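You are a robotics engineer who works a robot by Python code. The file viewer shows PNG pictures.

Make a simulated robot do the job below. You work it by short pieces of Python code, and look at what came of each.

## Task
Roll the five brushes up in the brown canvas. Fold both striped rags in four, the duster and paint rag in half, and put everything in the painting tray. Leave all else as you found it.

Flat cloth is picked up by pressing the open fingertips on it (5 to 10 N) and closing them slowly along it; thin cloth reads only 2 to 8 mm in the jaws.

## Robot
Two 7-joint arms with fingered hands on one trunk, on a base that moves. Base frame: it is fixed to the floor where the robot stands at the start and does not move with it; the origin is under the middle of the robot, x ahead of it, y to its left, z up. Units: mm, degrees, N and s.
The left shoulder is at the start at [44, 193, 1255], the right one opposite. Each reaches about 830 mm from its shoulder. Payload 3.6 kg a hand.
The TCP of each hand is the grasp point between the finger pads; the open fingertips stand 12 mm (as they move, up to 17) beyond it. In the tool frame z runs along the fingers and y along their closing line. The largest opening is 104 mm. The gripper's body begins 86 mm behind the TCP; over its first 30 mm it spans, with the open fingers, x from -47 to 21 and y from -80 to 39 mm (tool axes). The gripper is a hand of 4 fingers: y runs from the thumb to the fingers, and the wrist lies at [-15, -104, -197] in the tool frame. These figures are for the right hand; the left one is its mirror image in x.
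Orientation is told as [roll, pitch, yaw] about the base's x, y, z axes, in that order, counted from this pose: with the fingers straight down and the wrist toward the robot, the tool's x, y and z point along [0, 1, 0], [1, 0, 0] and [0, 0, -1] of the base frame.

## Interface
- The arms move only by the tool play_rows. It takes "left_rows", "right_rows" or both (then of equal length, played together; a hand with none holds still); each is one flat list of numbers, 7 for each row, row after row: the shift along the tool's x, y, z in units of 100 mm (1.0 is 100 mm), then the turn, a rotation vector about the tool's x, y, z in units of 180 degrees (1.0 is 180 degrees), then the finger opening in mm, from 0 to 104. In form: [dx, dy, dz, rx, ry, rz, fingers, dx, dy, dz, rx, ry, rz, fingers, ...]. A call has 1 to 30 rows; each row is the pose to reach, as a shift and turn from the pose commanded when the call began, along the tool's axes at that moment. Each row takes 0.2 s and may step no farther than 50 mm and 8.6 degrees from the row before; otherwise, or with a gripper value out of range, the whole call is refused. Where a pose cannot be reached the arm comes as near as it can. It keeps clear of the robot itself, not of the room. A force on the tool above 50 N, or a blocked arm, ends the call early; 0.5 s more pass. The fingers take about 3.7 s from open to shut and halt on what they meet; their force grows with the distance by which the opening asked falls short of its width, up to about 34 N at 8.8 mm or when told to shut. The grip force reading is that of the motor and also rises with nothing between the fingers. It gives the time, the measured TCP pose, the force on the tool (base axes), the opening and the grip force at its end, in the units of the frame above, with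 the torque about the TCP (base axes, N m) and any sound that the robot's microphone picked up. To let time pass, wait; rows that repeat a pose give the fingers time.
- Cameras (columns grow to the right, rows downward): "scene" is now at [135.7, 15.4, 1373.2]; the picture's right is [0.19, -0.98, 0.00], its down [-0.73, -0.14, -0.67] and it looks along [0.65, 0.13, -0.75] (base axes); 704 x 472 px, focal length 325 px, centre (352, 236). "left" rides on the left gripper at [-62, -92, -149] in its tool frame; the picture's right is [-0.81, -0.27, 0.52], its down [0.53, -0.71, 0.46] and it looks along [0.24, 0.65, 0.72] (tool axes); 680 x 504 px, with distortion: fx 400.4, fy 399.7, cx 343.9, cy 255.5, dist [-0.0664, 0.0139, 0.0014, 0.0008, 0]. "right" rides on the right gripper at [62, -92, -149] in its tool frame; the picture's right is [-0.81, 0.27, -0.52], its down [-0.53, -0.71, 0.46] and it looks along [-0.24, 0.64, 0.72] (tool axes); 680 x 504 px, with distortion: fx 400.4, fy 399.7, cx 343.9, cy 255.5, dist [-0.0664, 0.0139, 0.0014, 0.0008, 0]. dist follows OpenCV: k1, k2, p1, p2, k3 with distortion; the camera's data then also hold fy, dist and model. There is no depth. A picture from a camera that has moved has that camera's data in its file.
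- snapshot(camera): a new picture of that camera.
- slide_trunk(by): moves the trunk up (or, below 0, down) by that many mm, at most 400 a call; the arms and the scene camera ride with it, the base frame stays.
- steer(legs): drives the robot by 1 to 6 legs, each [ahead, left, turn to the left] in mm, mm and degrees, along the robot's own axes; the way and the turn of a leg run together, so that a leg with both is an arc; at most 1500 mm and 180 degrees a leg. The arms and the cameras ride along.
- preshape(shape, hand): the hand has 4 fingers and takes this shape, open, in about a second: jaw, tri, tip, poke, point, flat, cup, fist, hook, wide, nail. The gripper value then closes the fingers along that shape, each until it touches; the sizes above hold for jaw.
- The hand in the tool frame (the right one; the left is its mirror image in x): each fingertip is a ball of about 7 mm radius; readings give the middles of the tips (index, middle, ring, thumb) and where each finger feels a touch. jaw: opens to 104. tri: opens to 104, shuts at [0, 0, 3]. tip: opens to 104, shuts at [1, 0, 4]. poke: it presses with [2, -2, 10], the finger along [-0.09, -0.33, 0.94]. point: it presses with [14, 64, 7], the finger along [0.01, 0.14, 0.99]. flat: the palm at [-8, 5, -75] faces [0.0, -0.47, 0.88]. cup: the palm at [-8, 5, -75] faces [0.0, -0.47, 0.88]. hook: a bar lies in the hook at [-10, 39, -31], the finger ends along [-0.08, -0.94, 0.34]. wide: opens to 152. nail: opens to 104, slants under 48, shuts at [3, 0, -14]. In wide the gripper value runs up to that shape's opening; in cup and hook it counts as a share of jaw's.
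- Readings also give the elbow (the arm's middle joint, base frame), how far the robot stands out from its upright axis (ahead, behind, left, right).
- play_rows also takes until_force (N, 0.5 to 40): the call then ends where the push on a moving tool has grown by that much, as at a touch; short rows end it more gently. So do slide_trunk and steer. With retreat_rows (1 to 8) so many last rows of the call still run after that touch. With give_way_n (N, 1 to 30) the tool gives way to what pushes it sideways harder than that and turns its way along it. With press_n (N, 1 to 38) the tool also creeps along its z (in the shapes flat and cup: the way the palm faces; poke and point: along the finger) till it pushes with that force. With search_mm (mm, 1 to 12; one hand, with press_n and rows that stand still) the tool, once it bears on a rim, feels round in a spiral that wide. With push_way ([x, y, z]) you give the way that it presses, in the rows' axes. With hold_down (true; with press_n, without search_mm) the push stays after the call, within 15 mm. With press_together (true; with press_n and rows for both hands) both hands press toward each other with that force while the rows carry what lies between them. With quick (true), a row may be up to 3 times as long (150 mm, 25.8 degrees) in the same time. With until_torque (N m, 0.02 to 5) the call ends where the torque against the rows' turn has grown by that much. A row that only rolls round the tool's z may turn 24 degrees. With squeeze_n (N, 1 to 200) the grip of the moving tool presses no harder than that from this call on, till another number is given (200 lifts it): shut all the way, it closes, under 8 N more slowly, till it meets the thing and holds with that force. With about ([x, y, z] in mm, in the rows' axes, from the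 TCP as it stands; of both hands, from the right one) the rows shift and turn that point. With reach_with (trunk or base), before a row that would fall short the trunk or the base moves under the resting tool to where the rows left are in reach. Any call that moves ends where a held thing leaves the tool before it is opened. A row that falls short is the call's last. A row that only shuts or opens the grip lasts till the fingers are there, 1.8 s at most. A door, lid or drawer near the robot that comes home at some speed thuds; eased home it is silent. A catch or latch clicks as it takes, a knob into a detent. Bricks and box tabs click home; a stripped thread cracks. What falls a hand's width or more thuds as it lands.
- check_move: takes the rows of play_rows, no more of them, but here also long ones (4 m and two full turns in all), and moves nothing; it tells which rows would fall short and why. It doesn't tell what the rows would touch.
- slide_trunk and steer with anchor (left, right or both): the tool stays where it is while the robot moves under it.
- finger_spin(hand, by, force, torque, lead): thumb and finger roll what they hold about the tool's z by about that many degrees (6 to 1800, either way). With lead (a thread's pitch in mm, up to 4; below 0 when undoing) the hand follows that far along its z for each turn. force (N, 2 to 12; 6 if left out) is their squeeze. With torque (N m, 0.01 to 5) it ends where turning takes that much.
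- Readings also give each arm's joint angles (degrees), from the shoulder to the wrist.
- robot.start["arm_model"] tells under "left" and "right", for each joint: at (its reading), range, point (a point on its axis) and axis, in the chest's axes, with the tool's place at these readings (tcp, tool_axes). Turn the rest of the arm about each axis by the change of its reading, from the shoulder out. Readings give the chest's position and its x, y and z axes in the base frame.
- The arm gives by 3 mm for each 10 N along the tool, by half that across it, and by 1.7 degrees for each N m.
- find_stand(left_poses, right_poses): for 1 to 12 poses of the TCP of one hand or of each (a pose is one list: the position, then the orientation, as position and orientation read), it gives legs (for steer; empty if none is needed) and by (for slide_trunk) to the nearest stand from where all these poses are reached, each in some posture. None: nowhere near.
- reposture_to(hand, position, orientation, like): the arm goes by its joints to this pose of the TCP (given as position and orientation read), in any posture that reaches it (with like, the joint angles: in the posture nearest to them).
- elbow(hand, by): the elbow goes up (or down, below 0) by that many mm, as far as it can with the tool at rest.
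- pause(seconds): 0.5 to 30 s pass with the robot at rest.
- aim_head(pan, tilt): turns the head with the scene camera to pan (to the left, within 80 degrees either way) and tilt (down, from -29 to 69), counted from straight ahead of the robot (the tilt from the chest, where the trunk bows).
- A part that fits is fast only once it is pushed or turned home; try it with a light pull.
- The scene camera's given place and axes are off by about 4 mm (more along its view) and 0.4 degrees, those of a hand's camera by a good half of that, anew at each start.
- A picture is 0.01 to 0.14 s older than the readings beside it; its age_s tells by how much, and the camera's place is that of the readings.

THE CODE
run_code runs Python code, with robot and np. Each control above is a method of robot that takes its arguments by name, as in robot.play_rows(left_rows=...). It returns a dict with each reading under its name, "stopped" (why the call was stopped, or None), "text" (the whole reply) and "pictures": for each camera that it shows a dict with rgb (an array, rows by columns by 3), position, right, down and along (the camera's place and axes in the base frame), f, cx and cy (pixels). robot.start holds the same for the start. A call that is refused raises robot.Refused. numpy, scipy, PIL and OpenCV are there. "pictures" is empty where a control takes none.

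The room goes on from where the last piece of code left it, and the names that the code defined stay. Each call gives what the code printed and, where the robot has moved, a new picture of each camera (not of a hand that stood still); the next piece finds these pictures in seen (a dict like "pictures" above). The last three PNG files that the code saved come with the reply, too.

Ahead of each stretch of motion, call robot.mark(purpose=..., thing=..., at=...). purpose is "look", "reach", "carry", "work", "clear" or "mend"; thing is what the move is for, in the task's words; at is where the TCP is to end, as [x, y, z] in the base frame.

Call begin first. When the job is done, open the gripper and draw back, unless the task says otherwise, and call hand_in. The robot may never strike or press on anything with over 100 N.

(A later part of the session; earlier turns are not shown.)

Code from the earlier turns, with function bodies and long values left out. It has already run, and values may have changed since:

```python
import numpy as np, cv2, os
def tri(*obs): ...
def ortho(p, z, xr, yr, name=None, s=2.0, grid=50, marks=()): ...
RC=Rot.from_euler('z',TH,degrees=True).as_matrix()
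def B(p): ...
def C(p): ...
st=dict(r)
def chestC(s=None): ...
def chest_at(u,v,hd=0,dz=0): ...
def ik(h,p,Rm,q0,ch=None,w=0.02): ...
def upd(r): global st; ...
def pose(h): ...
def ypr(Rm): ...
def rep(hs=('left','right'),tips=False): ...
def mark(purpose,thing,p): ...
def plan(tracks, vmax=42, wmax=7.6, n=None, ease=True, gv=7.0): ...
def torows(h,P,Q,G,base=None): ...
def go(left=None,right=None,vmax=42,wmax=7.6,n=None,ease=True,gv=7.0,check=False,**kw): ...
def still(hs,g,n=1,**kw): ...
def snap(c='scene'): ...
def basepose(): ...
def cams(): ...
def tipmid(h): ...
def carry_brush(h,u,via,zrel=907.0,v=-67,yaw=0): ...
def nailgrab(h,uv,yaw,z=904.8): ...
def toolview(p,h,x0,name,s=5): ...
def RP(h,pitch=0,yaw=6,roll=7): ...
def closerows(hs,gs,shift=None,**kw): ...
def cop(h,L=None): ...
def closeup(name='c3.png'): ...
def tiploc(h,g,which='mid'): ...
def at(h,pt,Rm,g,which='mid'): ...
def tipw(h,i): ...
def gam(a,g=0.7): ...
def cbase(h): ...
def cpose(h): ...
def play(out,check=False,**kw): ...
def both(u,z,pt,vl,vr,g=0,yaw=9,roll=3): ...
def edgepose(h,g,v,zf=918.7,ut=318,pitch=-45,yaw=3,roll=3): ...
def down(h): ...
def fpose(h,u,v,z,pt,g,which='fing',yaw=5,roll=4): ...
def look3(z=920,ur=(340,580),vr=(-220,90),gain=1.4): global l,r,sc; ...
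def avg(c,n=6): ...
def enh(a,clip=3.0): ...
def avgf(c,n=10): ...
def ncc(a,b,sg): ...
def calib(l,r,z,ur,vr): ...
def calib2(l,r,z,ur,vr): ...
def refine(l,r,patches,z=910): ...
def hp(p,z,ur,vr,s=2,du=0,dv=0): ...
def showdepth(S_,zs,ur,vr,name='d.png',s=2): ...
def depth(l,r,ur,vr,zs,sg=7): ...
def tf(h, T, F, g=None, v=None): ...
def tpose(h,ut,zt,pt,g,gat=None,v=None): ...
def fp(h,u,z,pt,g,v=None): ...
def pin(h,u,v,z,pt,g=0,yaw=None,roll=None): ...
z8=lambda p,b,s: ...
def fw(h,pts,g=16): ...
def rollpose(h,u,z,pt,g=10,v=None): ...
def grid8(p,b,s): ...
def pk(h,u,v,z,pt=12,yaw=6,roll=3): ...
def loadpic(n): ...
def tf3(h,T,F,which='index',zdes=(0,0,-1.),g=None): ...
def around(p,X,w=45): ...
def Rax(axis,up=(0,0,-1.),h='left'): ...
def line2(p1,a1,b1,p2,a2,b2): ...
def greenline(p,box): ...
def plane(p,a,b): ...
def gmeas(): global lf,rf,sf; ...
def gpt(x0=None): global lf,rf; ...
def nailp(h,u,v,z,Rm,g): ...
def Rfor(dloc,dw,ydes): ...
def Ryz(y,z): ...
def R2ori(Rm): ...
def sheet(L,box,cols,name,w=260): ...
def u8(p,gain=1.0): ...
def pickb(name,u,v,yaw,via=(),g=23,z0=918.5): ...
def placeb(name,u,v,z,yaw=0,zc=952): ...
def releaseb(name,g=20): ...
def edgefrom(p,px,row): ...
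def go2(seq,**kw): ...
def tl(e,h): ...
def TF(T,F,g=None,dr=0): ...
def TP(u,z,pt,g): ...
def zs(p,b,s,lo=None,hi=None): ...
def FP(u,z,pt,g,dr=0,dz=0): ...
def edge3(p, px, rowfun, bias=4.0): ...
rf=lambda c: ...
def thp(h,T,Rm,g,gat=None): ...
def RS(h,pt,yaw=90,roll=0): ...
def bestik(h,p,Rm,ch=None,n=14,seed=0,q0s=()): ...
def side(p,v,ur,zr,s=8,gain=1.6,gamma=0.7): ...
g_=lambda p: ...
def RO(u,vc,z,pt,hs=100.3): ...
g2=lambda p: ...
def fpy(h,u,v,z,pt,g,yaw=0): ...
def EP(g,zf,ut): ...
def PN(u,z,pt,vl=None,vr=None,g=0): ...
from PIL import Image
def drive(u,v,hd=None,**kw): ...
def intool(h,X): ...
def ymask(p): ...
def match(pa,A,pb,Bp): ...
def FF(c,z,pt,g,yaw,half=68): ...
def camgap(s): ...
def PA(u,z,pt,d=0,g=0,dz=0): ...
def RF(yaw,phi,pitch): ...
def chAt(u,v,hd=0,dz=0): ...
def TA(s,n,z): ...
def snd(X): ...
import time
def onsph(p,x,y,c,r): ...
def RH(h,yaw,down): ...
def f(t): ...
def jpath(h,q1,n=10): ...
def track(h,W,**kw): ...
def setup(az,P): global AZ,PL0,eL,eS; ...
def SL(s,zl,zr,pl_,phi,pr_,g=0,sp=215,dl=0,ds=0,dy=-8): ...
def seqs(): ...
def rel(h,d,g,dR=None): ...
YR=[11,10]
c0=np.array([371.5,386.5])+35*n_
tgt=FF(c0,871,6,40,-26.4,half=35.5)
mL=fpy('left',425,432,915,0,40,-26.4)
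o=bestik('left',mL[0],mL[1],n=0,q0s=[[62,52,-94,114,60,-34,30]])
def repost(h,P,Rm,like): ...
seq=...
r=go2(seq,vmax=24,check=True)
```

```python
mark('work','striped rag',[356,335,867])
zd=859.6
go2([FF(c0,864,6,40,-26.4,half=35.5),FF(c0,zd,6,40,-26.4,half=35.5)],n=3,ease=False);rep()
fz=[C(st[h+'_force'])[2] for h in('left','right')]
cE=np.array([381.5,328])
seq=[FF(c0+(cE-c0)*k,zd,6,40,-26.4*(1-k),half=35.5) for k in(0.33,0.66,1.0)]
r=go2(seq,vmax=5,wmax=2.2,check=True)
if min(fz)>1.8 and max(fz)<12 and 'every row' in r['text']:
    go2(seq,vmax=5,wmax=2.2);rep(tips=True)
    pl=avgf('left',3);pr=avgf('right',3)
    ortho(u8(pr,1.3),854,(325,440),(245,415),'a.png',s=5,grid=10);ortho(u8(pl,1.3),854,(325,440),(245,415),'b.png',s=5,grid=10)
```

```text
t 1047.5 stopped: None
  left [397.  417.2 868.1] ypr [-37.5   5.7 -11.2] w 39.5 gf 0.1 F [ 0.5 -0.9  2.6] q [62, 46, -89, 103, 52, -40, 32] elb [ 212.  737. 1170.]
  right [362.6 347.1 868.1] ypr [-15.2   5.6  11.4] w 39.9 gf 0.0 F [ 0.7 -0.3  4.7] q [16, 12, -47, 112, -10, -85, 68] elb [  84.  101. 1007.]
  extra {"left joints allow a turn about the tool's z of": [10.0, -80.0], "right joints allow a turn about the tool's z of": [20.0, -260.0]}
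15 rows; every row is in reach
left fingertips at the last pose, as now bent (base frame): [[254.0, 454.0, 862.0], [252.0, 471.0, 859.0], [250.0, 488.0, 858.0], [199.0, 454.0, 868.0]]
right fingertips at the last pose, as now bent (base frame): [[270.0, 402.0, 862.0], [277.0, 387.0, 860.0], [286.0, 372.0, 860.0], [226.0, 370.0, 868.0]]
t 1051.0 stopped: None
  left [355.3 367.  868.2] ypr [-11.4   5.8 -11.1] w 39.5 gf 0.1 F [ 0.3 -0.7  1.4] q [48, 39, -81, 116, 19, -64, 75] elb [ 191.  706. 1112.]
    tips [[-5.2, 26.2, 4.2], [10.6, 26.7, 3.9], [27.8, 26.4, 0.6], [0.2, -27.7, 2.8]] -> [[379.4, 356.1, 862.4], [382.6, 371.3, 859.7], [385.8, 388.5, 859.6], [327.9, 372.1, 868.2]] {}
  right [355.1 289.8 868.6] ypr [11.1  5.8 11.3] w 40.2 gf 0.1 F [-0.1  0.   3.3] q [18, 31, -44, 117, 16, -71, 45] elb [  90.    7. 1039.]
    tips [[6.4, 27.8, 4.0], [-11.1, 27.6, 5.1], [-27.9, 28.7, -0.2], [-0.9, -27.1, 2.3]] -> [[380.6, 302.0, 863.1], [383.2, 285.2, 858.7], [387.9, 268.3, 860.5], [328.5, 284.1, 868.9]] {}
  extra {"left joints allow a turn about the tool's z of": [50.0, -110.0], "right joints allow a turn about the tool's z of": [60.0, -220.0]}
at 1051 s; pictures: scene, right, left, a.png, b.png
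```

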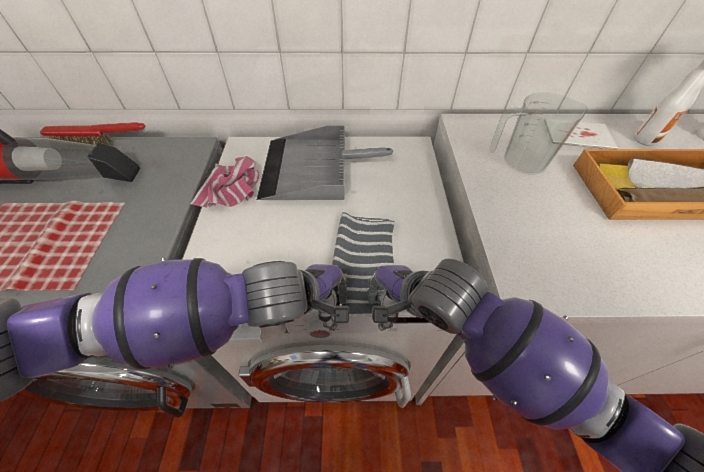

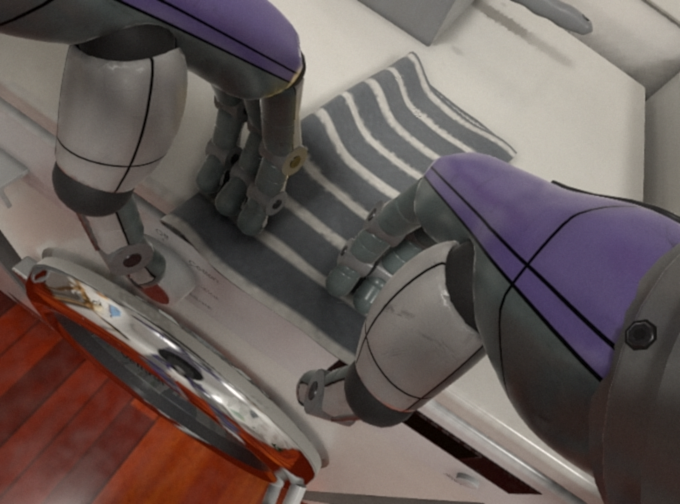

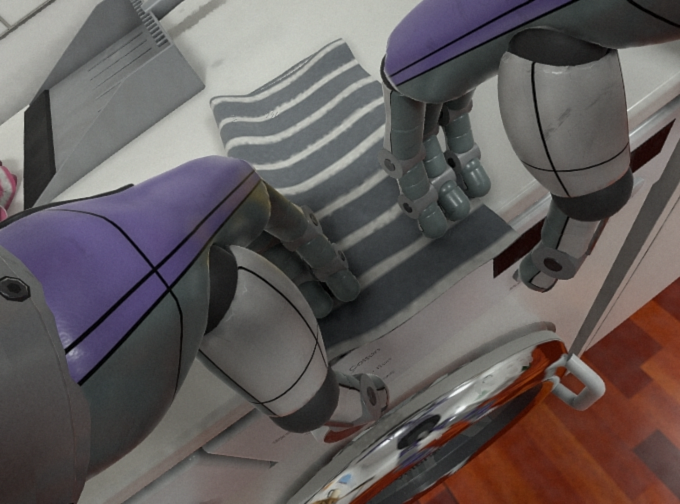

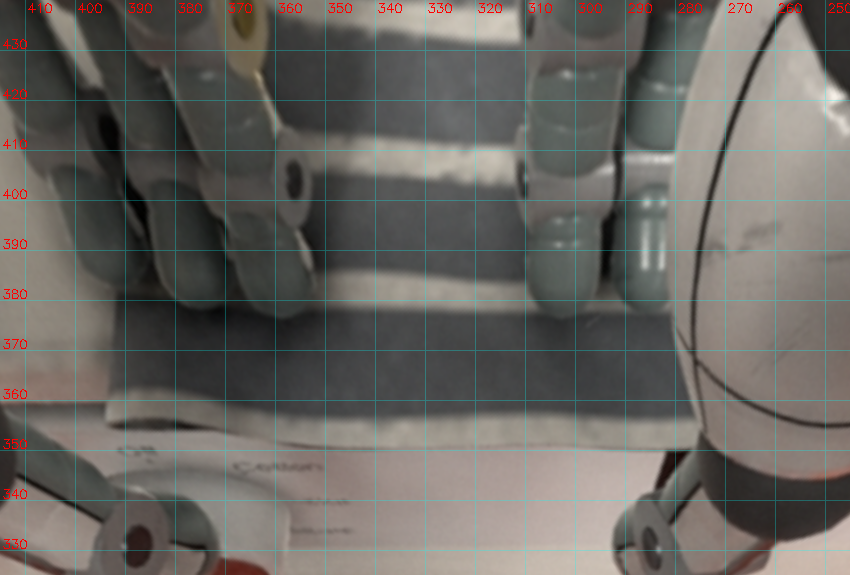

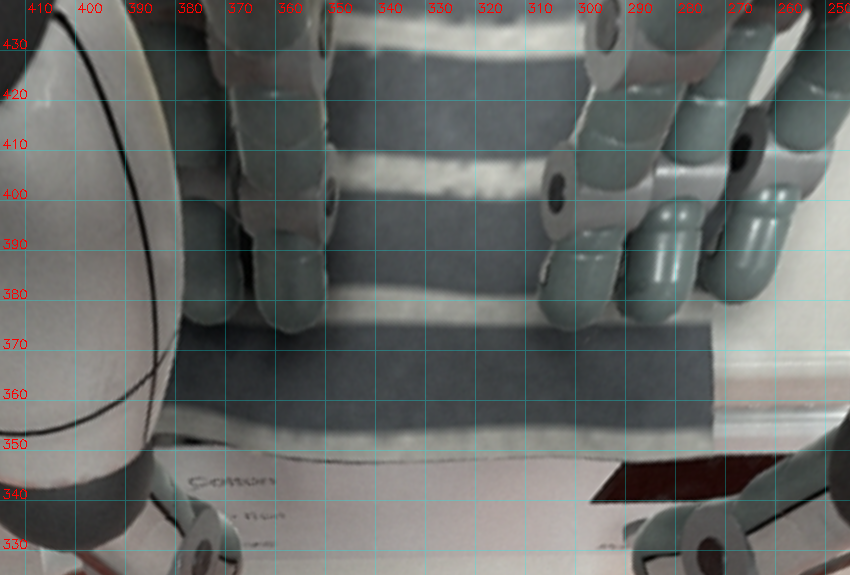

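```python
VL,VR=366.5,290.5
def EP(g,zf,ut): return dict(left=edgepose('left',g,VL,zf,ut,-45,*YR),right=edgepose('right',g,VR,zf,ut,-45,*YR))
mark('reach','striped rag',[357,328,860])
seq=[FP(377,859.4,-10,40),FP(376.5,859.2,-31,35),EP(26,859,353),EP(17,859.5,356)]
print([camgap(s) for s in seq])
r=go2(seq,vmax=20,wmax=6.5,gv=5,check=True)
if 'every row' in r['text']:
    go2(seq,vmax=20,wmax=6.5,gv=5);rep(tips=True)
    pl=snap('left');pr=snap('right')
    Image.fromarray(np.hstack([z8(pr,(110,150,380,400),2.5),z8(pl,(300,150,570,400),2.5)]) if False else np.hstack([z8(pr,(110,150,380,400),3),z8(pl,(300,150,570,400),3)])).save('a.png')
```

```text
[np.float64(42.0), np.float64(42.0), np.float64(42.0), np.float64(42.0)]
12 rows; every row is in reach
left fingertips at the last pose, as now bent (base frame): [[259.0, 455.0, 867.0], [258.0, 472.0, 867.0], [255.0, 489.0, 869.0], [218.0, 460.0, 829.0]]
right fingertips at the last pose, as now bent (base frame): [[275.0, 404.0, 869.0], [284.0, 390.0, 869.0], [291.0, 375.0, 873.0], [245.0, 377.0, 832.0]]
t 1053.8 stopped: None
  left [365.2 367.  851.4] ypr [-15.3 -43.9   1. ] w 18.2 gf 0.1 F [ 1.2 -0.5  1. ] q [26, 35, -87, 102, -69, -63, 108] elb [ 106.  687. 1050.]
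    tips [[-5.1, 15.0, 3.7], [10.8, 15.7, 4.4], [26.6, 14.8, 0.6], [-0.2, -14.6, 3.6]] -> [[376.8, 358.6, 859.1], [381.7, 373.7, 859.3], [382.5, 389.8, 861.6], [357.4, 368.9, 838.7]] {}
  right [365.  289.9 853.1] ypr [ 14.9 -43.7  -0.5] w 19.6 gf 10.7 F [ 0.3 -0.1 -0.3] q [-12, 18, -32, 103, -95, -21, 103] elb [ -58.   64. 1019.]
    tips [[5.3, 13.3, 3.0], [-10.9, 16.4, 2.7], [-26.9, 14.5, -0.5], [0.8, -12.4, 2.2]] -> [[375.0, 298.1, 860.1], [381.0, 282.9, 862.5], [381.6, 266.5, 863.6], [357.6, 288.8, 842.9]] {}
  extra {"left joints allow a turn about the tool's z of": [130.0, -80.0], "right joints allow a turn about the tool's z of": [0.0, -130.0]}
at 1054 s; pictures: scene, right, left, a.png
```

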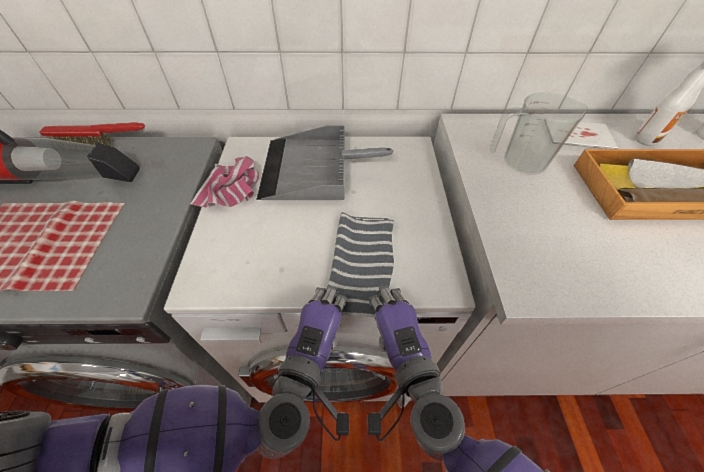

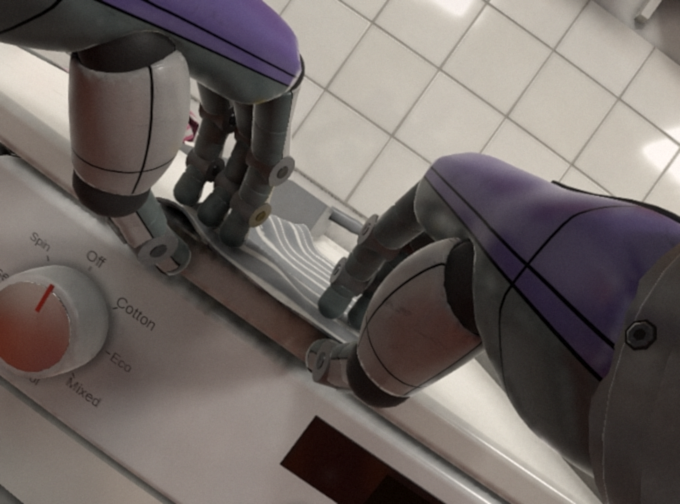

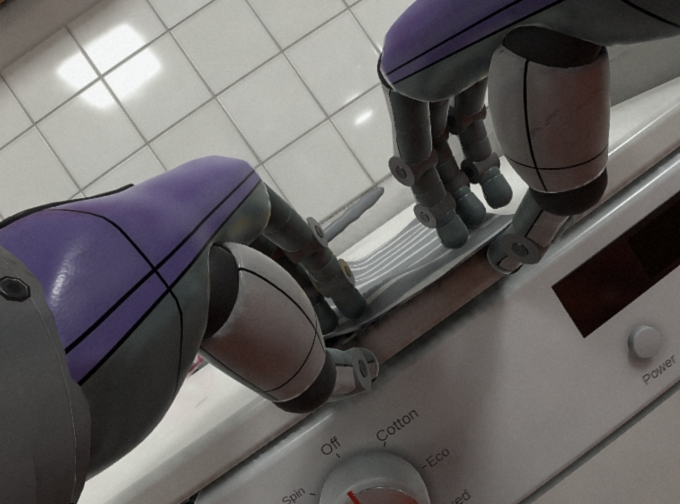

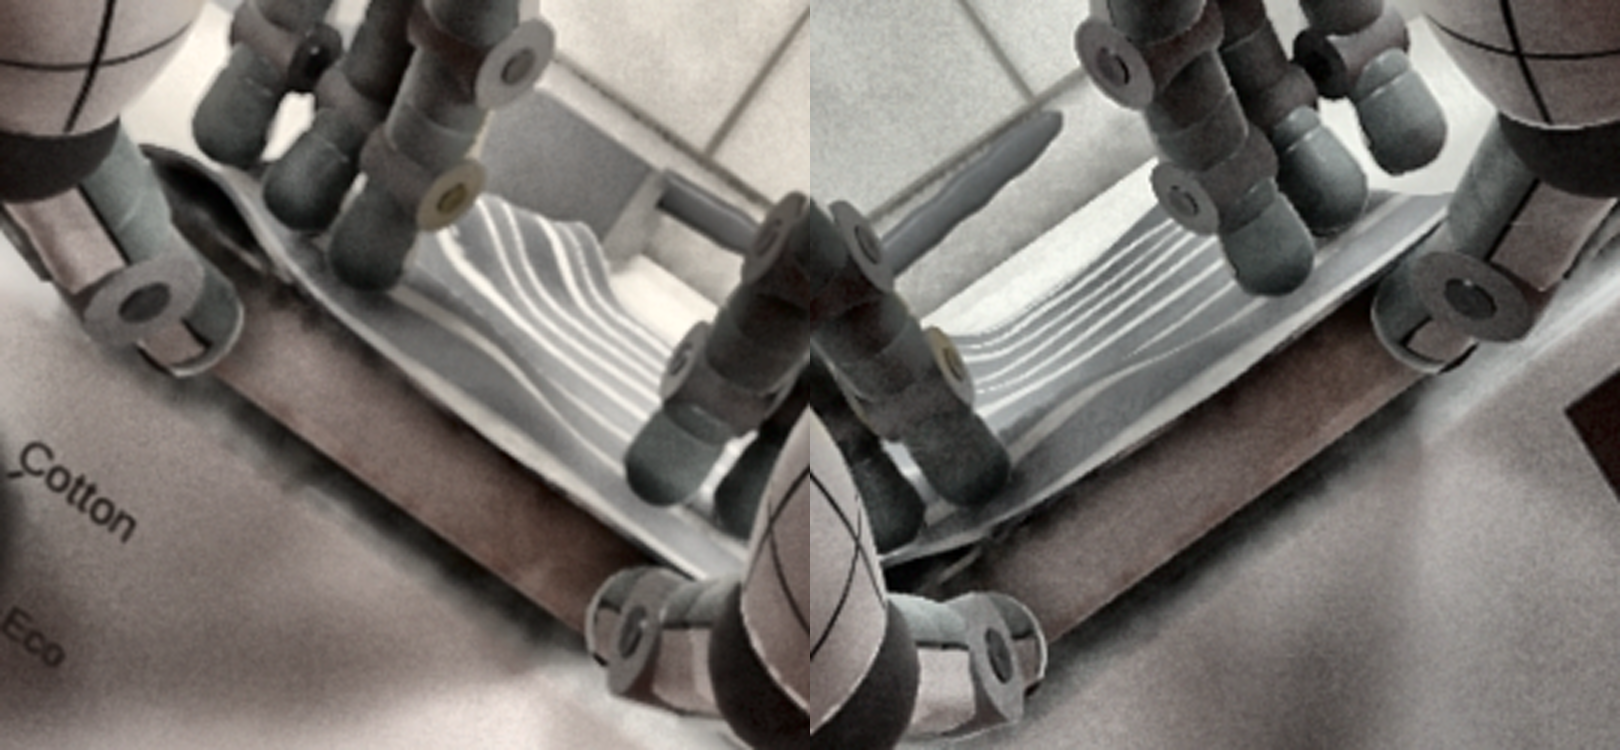

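```python
go2([EP(0,863.5,354.5)],n=4,squeeze_n=18)
still(['left','right'],0,3);rep(tips=True)
pl=snap('left');pr=snap('right')
Image.fromarray(np.hstack([z8(pr,(110,150,380,400),3),z8(pl,(300,150,570,400),3)])).save('a.png')
VL,VR=366,291
seq=[PN(362,885,-44),PN(400,975,-34),PN(450,1090,-24),PN(495,1200,-20)]
r=go2(seq,vmax=26,check=True)
```

```text
t 1056.1 stopped: None
  left [358.  366.5 861.3] ypr [-15.4 -43.9   1. ] w 0.0 gf 17.8 F [ 1.4 -0.8  1.5] q [25, 36, -87, 104, -69, -64, 106] elb [ 102.  692. 1052.]
    tips [[-6.9, 4.0, 5.1], [12.3, 2.2, 4.7], [28.3, -0.8, 0.8], [-0.5, -9.9, 3.5]] -> [[362.4, 358.2, 860.3], [365.8, 377.2, 859.6], [365.1, 393.9, 860.5], [353.3, 367.3, 851.9]] {}
  right [357.3 291.  861.6] ypr [ 15.6 -43.8  -1. ] w 4.2 gf 18.5 F [ 0.3 -0.2  0.5] q [-13, 20, -34, 106, -91, -23, 99] elb [ -61.   54. 1022.]
    tips [[7.7, 8.8, 4.3], [-10.6, 7.4, 1.6], [-27.0, 4.0, -0.2], [2.7, -3.2, 0.3]] -> [[364.3, 300.9, 864.5], [366.2, 282.5, 865.7], [366.9, 265.7, 864.9], [354.6, 293.1, 859.1]] {}
  extra {'left_mean force': [1.44, -0.2, 1.45], 'right_mean force': [0.3, -0.05, 0.5], "left joints allow a turn about the tool's z of": [300.0, -80.0], "right joints allow a turn about the tool's z of": [0.0, -300.0]}
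16 rows; every row is in reach
left fingertips at the last pose, as now bent (base frame): [[366.0, 494.0, 1200.0], [364.0, 513.0, 1197.0], [358.0, 528.0, 1198.0], [352.0, 499.0, 1195.0]]
right fingertips at the last pose, as now bent (base frame): [[387.0, 439.0, 1203.0], [395.0, 421.0, 1202.0], [400.0, 406.0, 1201.0], [379.0, 427.0, 1201.0]]
at 1056 s; pictures: scene, right, left, a.png
```

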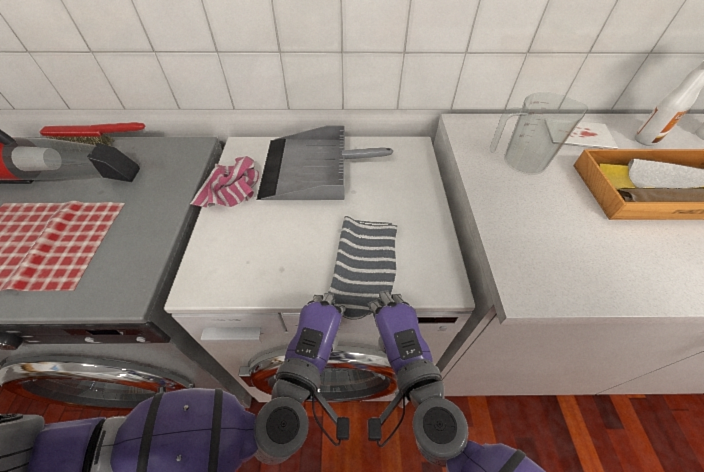

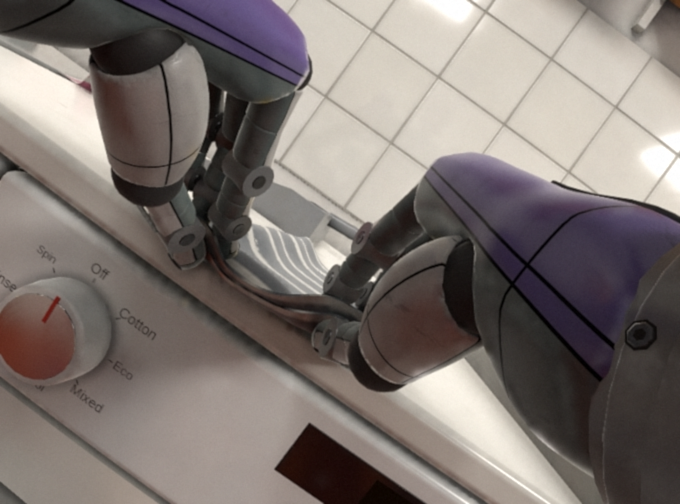

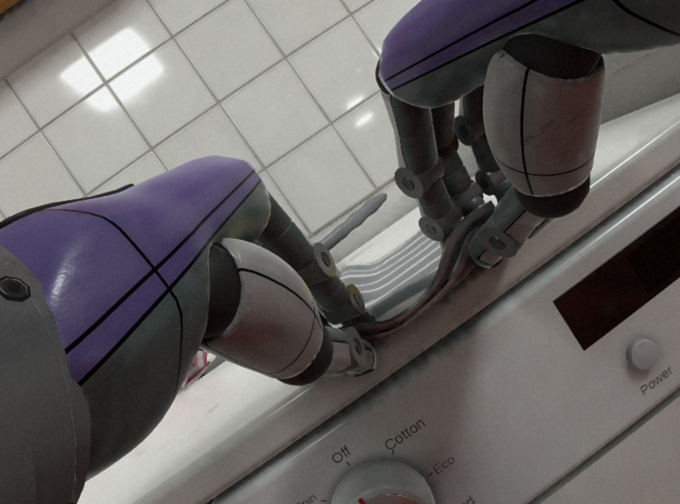

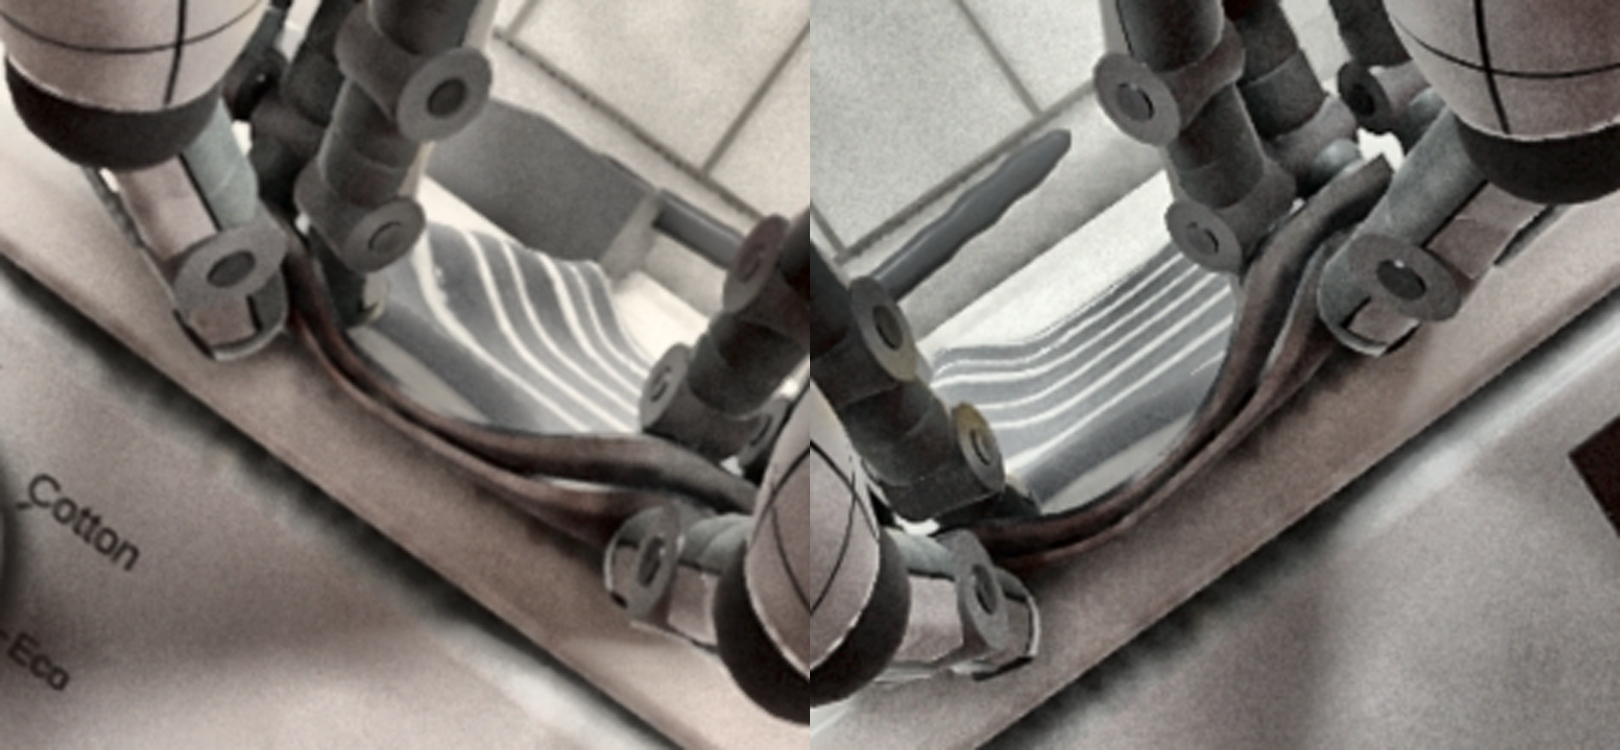

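```python
VL,VR=368,289
seq=[PN(362,885,-44),PN(402,975,-34),PN(455,1090,-25),PN(505,1212,-22)]
mark('carry','striped rag',[505,328,1215])
r=go2(seq,vmax=26,check=True)
if 'every row' in r['text']:
    go2(seq,vmax=26);rep();time.sleep(2.5)
    ps=avgf('scene',3);pl=avgf('left',3);pr=avgf('right',3)
```

```text
17 rows; every row is in reach
left fingertips at the last pose, as now bent (base frame): [[375.0, 499.0, 1212.0], [373.0, 518.0, 1209.0], [367.0, 533.0, 1210.0], [361.0, 504.0, 1207.0]]
right fingertips at the last pose, as now bent (base frame): [[397.0, 440.0, 1215.0], [405.0, 422.0, 1214.0], [410.0, 407.0, 1214.0], [389.0, 428.0, 1212.0]]
t 1060.0 stopped: None
  left [ 504.3  368.7 1214.7] ypr [-12.1 -21.4  -6.2] w 0.0 gf 18.1 F [ 0.6 -4.1  1.1] q [77, 34, -56, 122, 36, -84, 60] elb [ 280.  689. 1227.]
  right [ 503.4  289.3 1214.2] ypr [ 12.4 -21.3   5.3] w 2.4 gf 17.9 F [ 0.2  3.6 -0.5] q [57, 20, -30, 123, 25, -97, 36] elb [ 265.   56. 1134.]
  extra {"left joints allow a turn about the tool's z of": [220.0, -110.0], "right joints allow a turn about the tool's z of": [30.0, -220.0]}
at 1061 s; pictures: scene, right, left
```

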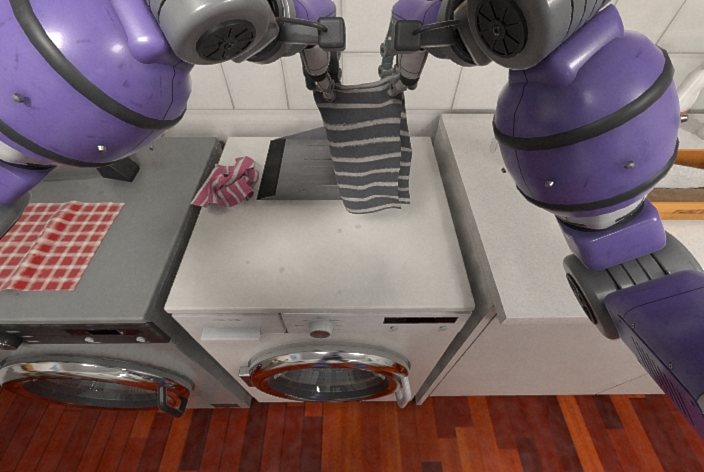

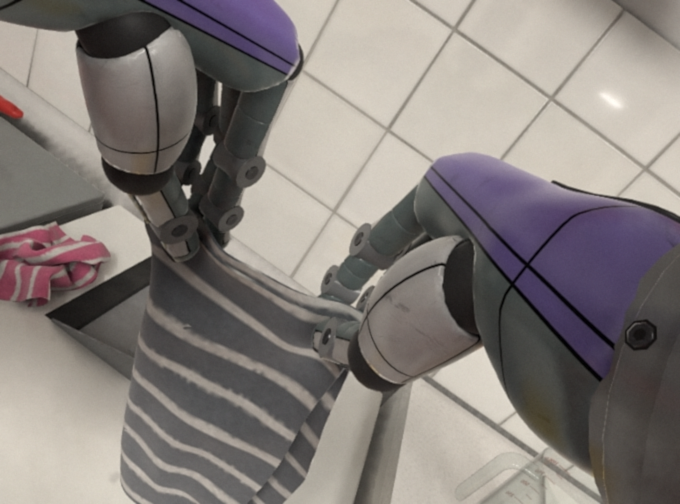

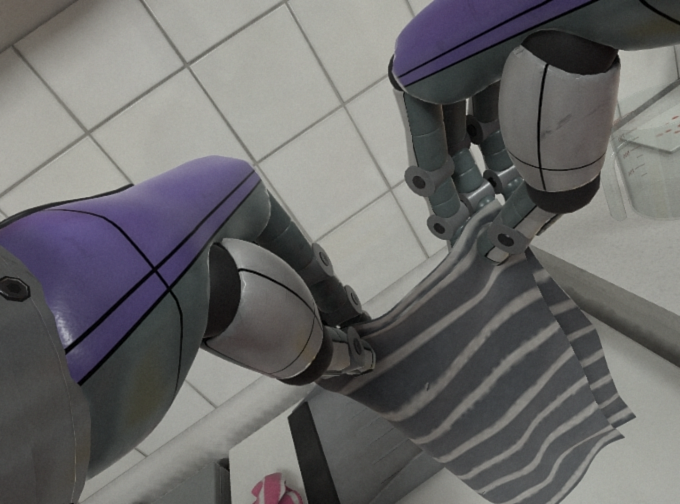

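```python
print(tri((ps,402,209),(pl,623,437)),tri((ps,410,203),(pl,636,416)))
mark('carry','striped rag',[590,-268,1214])
drive(108,-258,0);rep();time.sleep(2.5)
ps=avgf('scene',4);pl=avgf('left',4);pr=avgf('right',4)
Image.fromarray(grid8(ps,(300,60,520,280),5)).save('a.png')
```

```text
(array([506.3, 250.1, 980.4]), [1.0, 1.0]) (array([503.7, 237.6, 999.5]), [0.3, 0.3])
[90.26156509731025, -595.0584423955213, -0.2] None (np.float64(100.6), np.float64(-242.7), -0.6)
t 1066.3 stopped: None
  left [ 589.3 -223.3 1215.3] ypr [-13.  -21.5  -6.1] w 0.0 gf 18.0 F [ 0.4 -4.2  1.2] q [77, 34, -56, 122, 36, -84, 60] elb [ 370.  101. 1227.]
  right [ 587.2 -302.6 1214.7] ypr [ 11.4 -21.4   5.4] w 2.4 gf 18.0 F [ 0.3  2.9 -0.4] q [57, 20, -29, 124, 25, -97, 36] elb [ 344. -530. 1134.]
at 1067 s; pictures: scene, right, left, a.png
```

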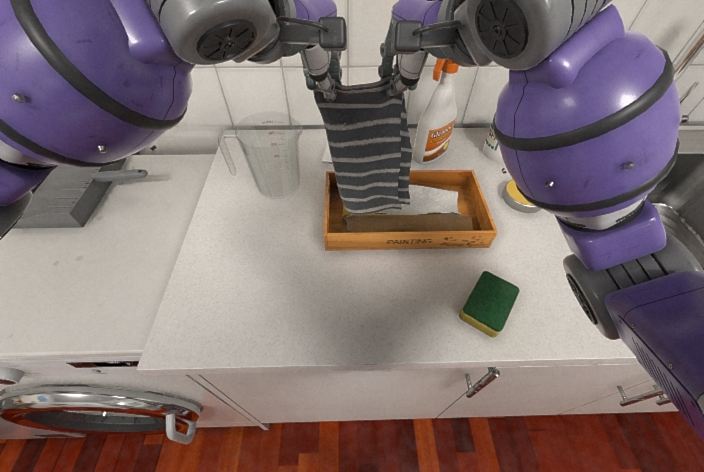

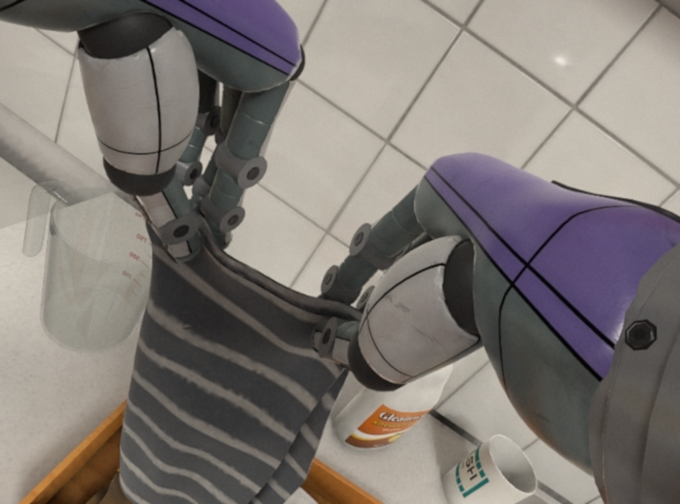

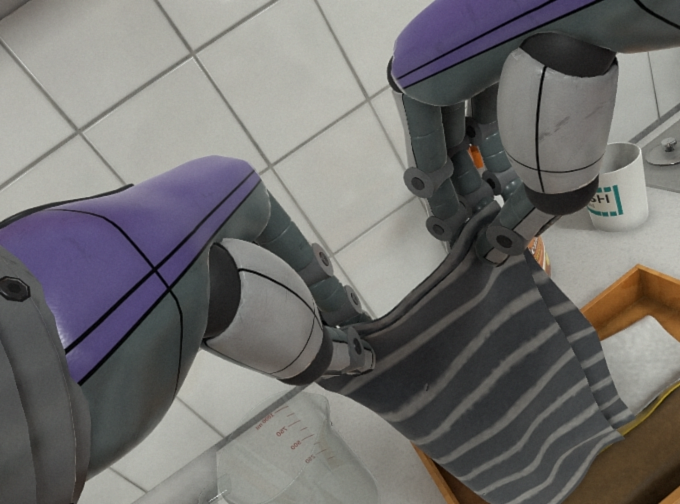

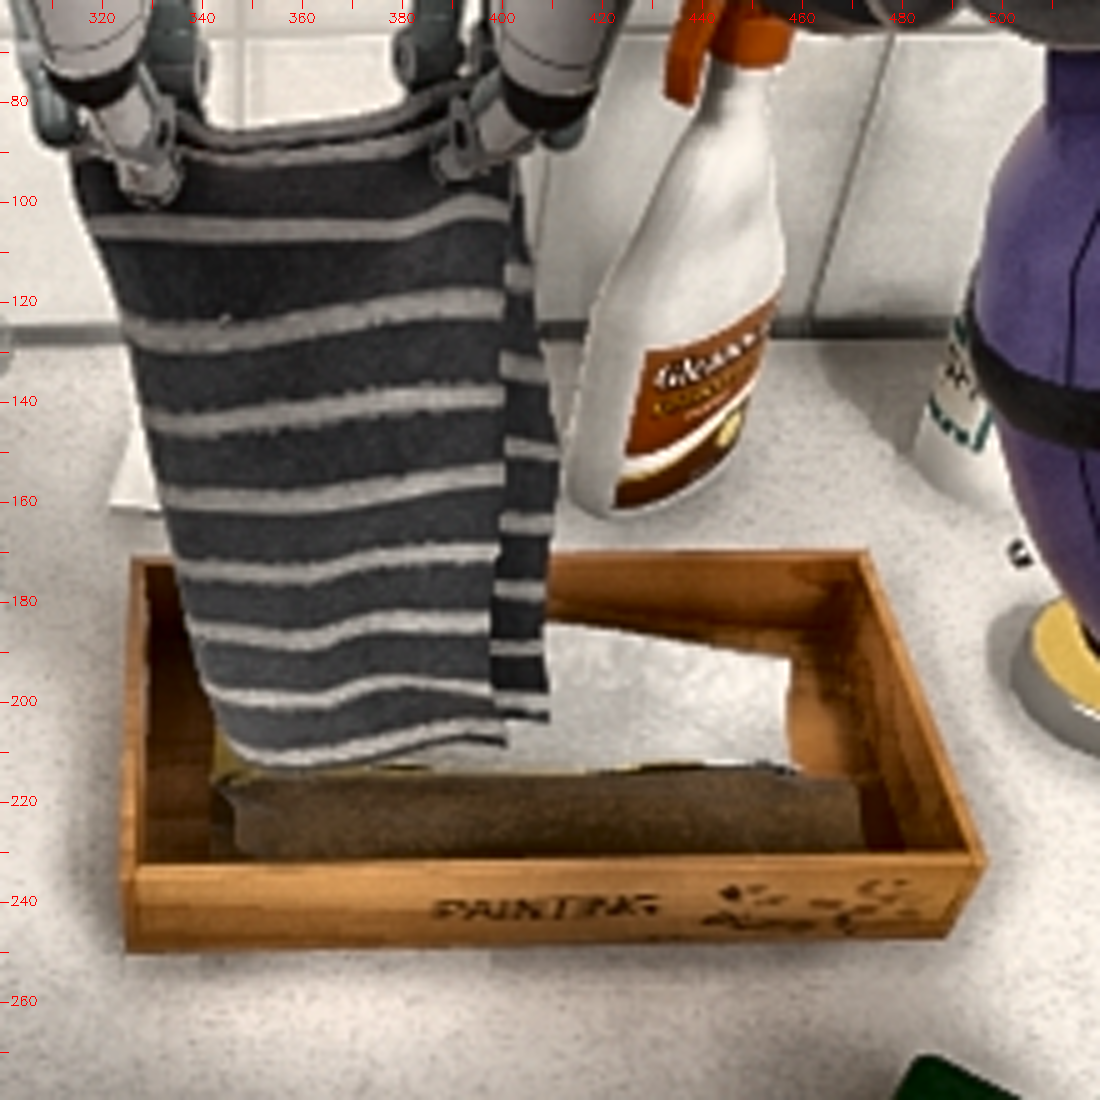

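```python
print(tri((ps,302,124),(pl,330,397)))
VL,VR=-233,-310
def PB(u,z,pt,g=0,dz=8,du=0): return dict(left=pin('left',u,VL,z,pt,g),right=pin('right',u+du,VR,z-dz,pt,g))
mark('work','striped rag',[686,-272,1066])
seq=[PB(578,1196,-20),PB(585,1180,-17),PB(601,1164,-16),PB(633,1130,-16),PB(664,1095,-16),PB(685,1066,-19)]
print(camgap(seq[0]))
r=go2(seq,vmax=11,check=True)
if 'every row' in r['text']:
    go2(seq,vmax=11);rep()
ps=avgf('scene',6);pl=avgf('left',4);pr=avgf('right',4)
Image.fromarray(grid8(ps,(300,110,510,260),6)).save('a.png')
```

```text
(array([ 705. , -163. , 1083.5]), [3.5, 3.5])
44.8
20 rows; every row is in reach
left fingertips at the last pose, as now bent (base frame): [[729.0, -17.0, 1066.0], [726.0, -2.0, 1064.0], [720.0, 15.0, 1065.0], [715.0, -13.0, 1062.0]]
right fingertips at the last pose, as now bent (base frame): [[750.0, -75.0, 1060.0], [756.0, -93.0, 1059.0], [762.0, -108.0, 1059.0], [742.0, -87.0, 1059.0]]
t 1071.7 stopped: None
  left [ 683.6 -231.6 1068.6] ypr [-11.7 -18.6  -6.4] w 0.0 gf 18.1 F [ 0.3 -1.7  0.7] q [66, 27, -63, 95, 24, -61, 55] elb [ 364.   66. 1171.]
  right [ 683.9 -309.  1060.6] ypr [ 11.8 -18.4   6.1] w 2.4 gf 17.8 F [0.  0.7 0.3] q [47, 18, -32, 96, 21, -66, 26] elb [ 313. -521. 1094.]
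  extra {"left joints allow a turn about the tool's z of": [110.0, -130.0], "right joints allow a turn about the tool's z of": [50.0, -110.0]}
at 1072 s; pictures: scene, right, left, a.png
```

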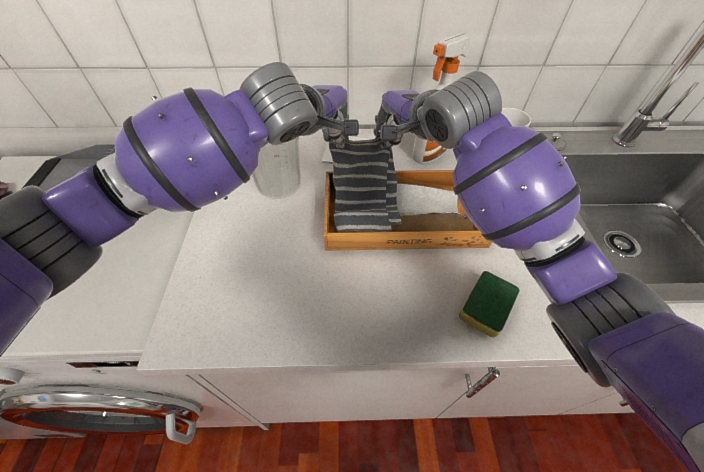

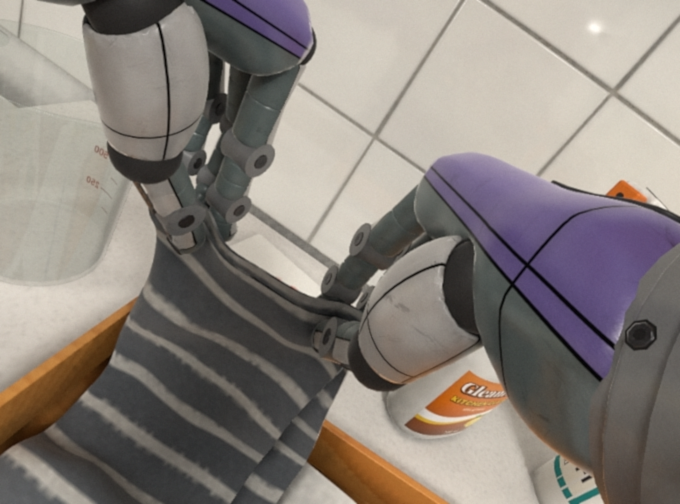

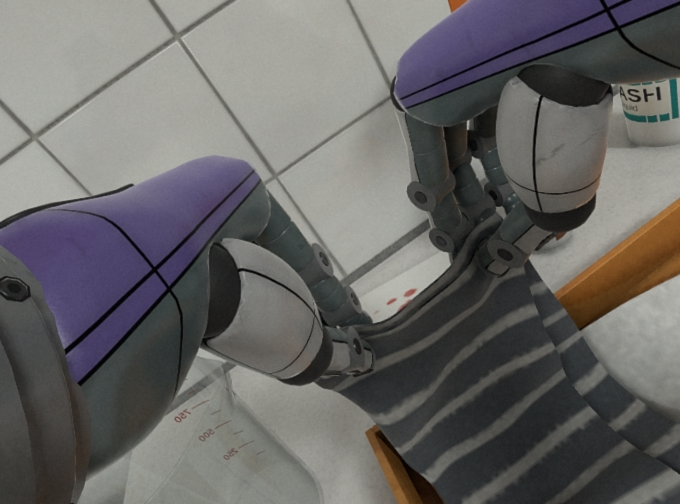

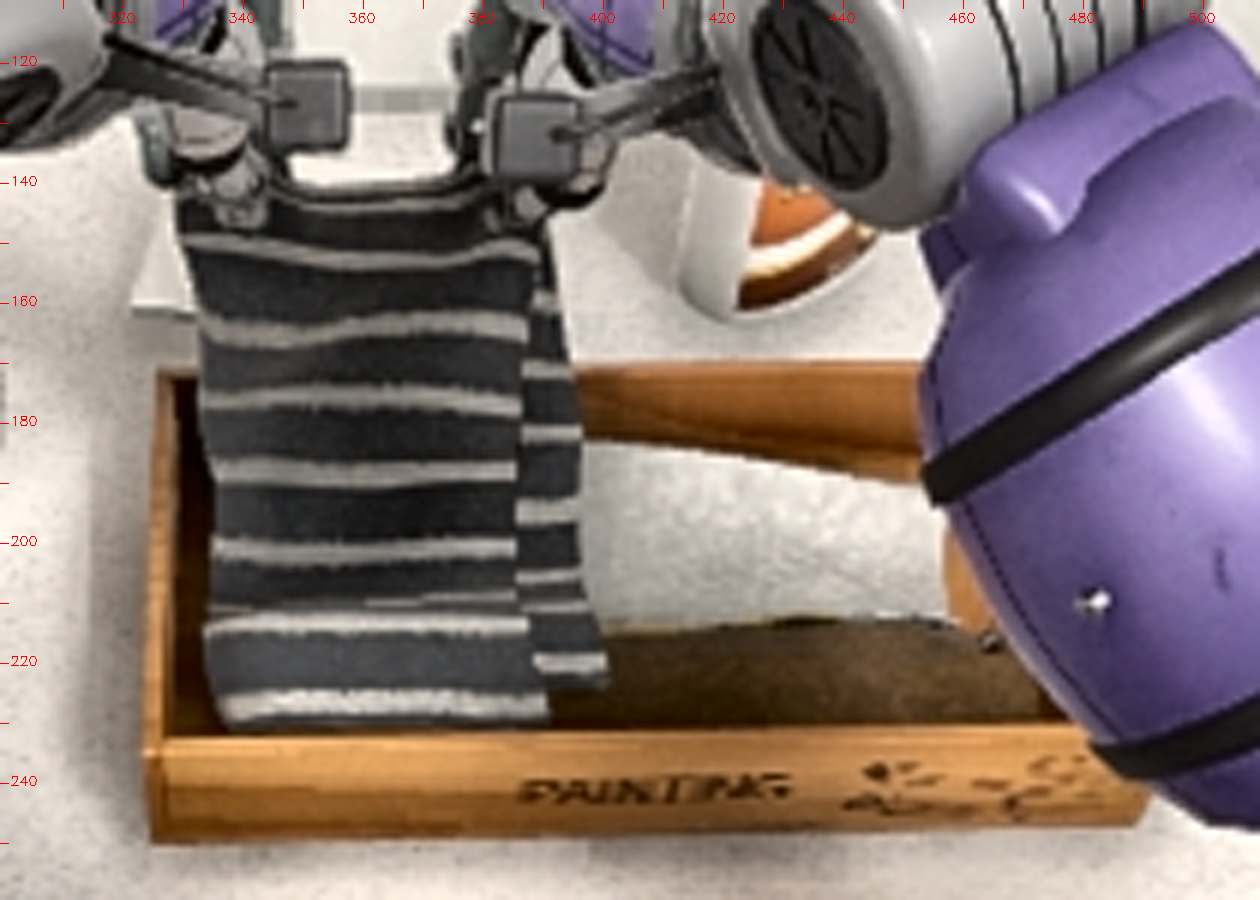

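```python
VL,VR=-233,-310
mark('work','striped rag',[580,-272,974])
seq=[PB(650,1030,-25,dz=5,du=3),PB(612,995,-33,dz=2,du=6),PB(579,971,-39,dz=0,du=8)]
r=go2(seq,vmax=15,check=True)
if 'every row' in r['text']:
    go2(seq,vmax=15);rep()
ps=avgf('scene',6);pl=avgf('left',4);pr=avgf('right',4)
Image.fromarray(grid8(ps,(300,140,510,290),6)).save('a.png')
```

```text
12 rows; every row is in reach
left fingertips at the last pose, as now bent (base frame): [[627.0, -50.0, 972.0], [626.0, -34.0, 971.0], [620.0, -18.0, 972.0], [616.0, -45.0, 965.0]]
right fingertips at the last pose, as now bent (base frame): [[657.0, -106.0, 975.0], [663.0, -124.0, 975.0], [669.0, -139.0, 975.0], [649.0, -117.0, 970.0]]
t 1074.6 stopped: None
  left [ 577.6 -232.6  973.6] ypr [-13.9 -38.   -1.5] w 0.0 gf 17.9 F [ 1.3 -1.9  1.1] q [38, 33, -67, 111, -30, -55, 77] elb [ 257.   95. 1076.]
  right [ 585.9 -309.9  973.1] ypr [ 13.9 -38.4   1.1] w 2.4 gf 17.8 F [ 0.4  0.9 -0.2] q [12, 20, -29, 112, -13, -35, 34] elb [ 150. -529. 1015.]
  extra {"left joints allow a turn about the tool's z of": [320.0, -110.0], "right joints allow a turn about the tool's z of": [20.0, -310.0]}
at 1075 s; pictures: scene, right, left, a.png
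```

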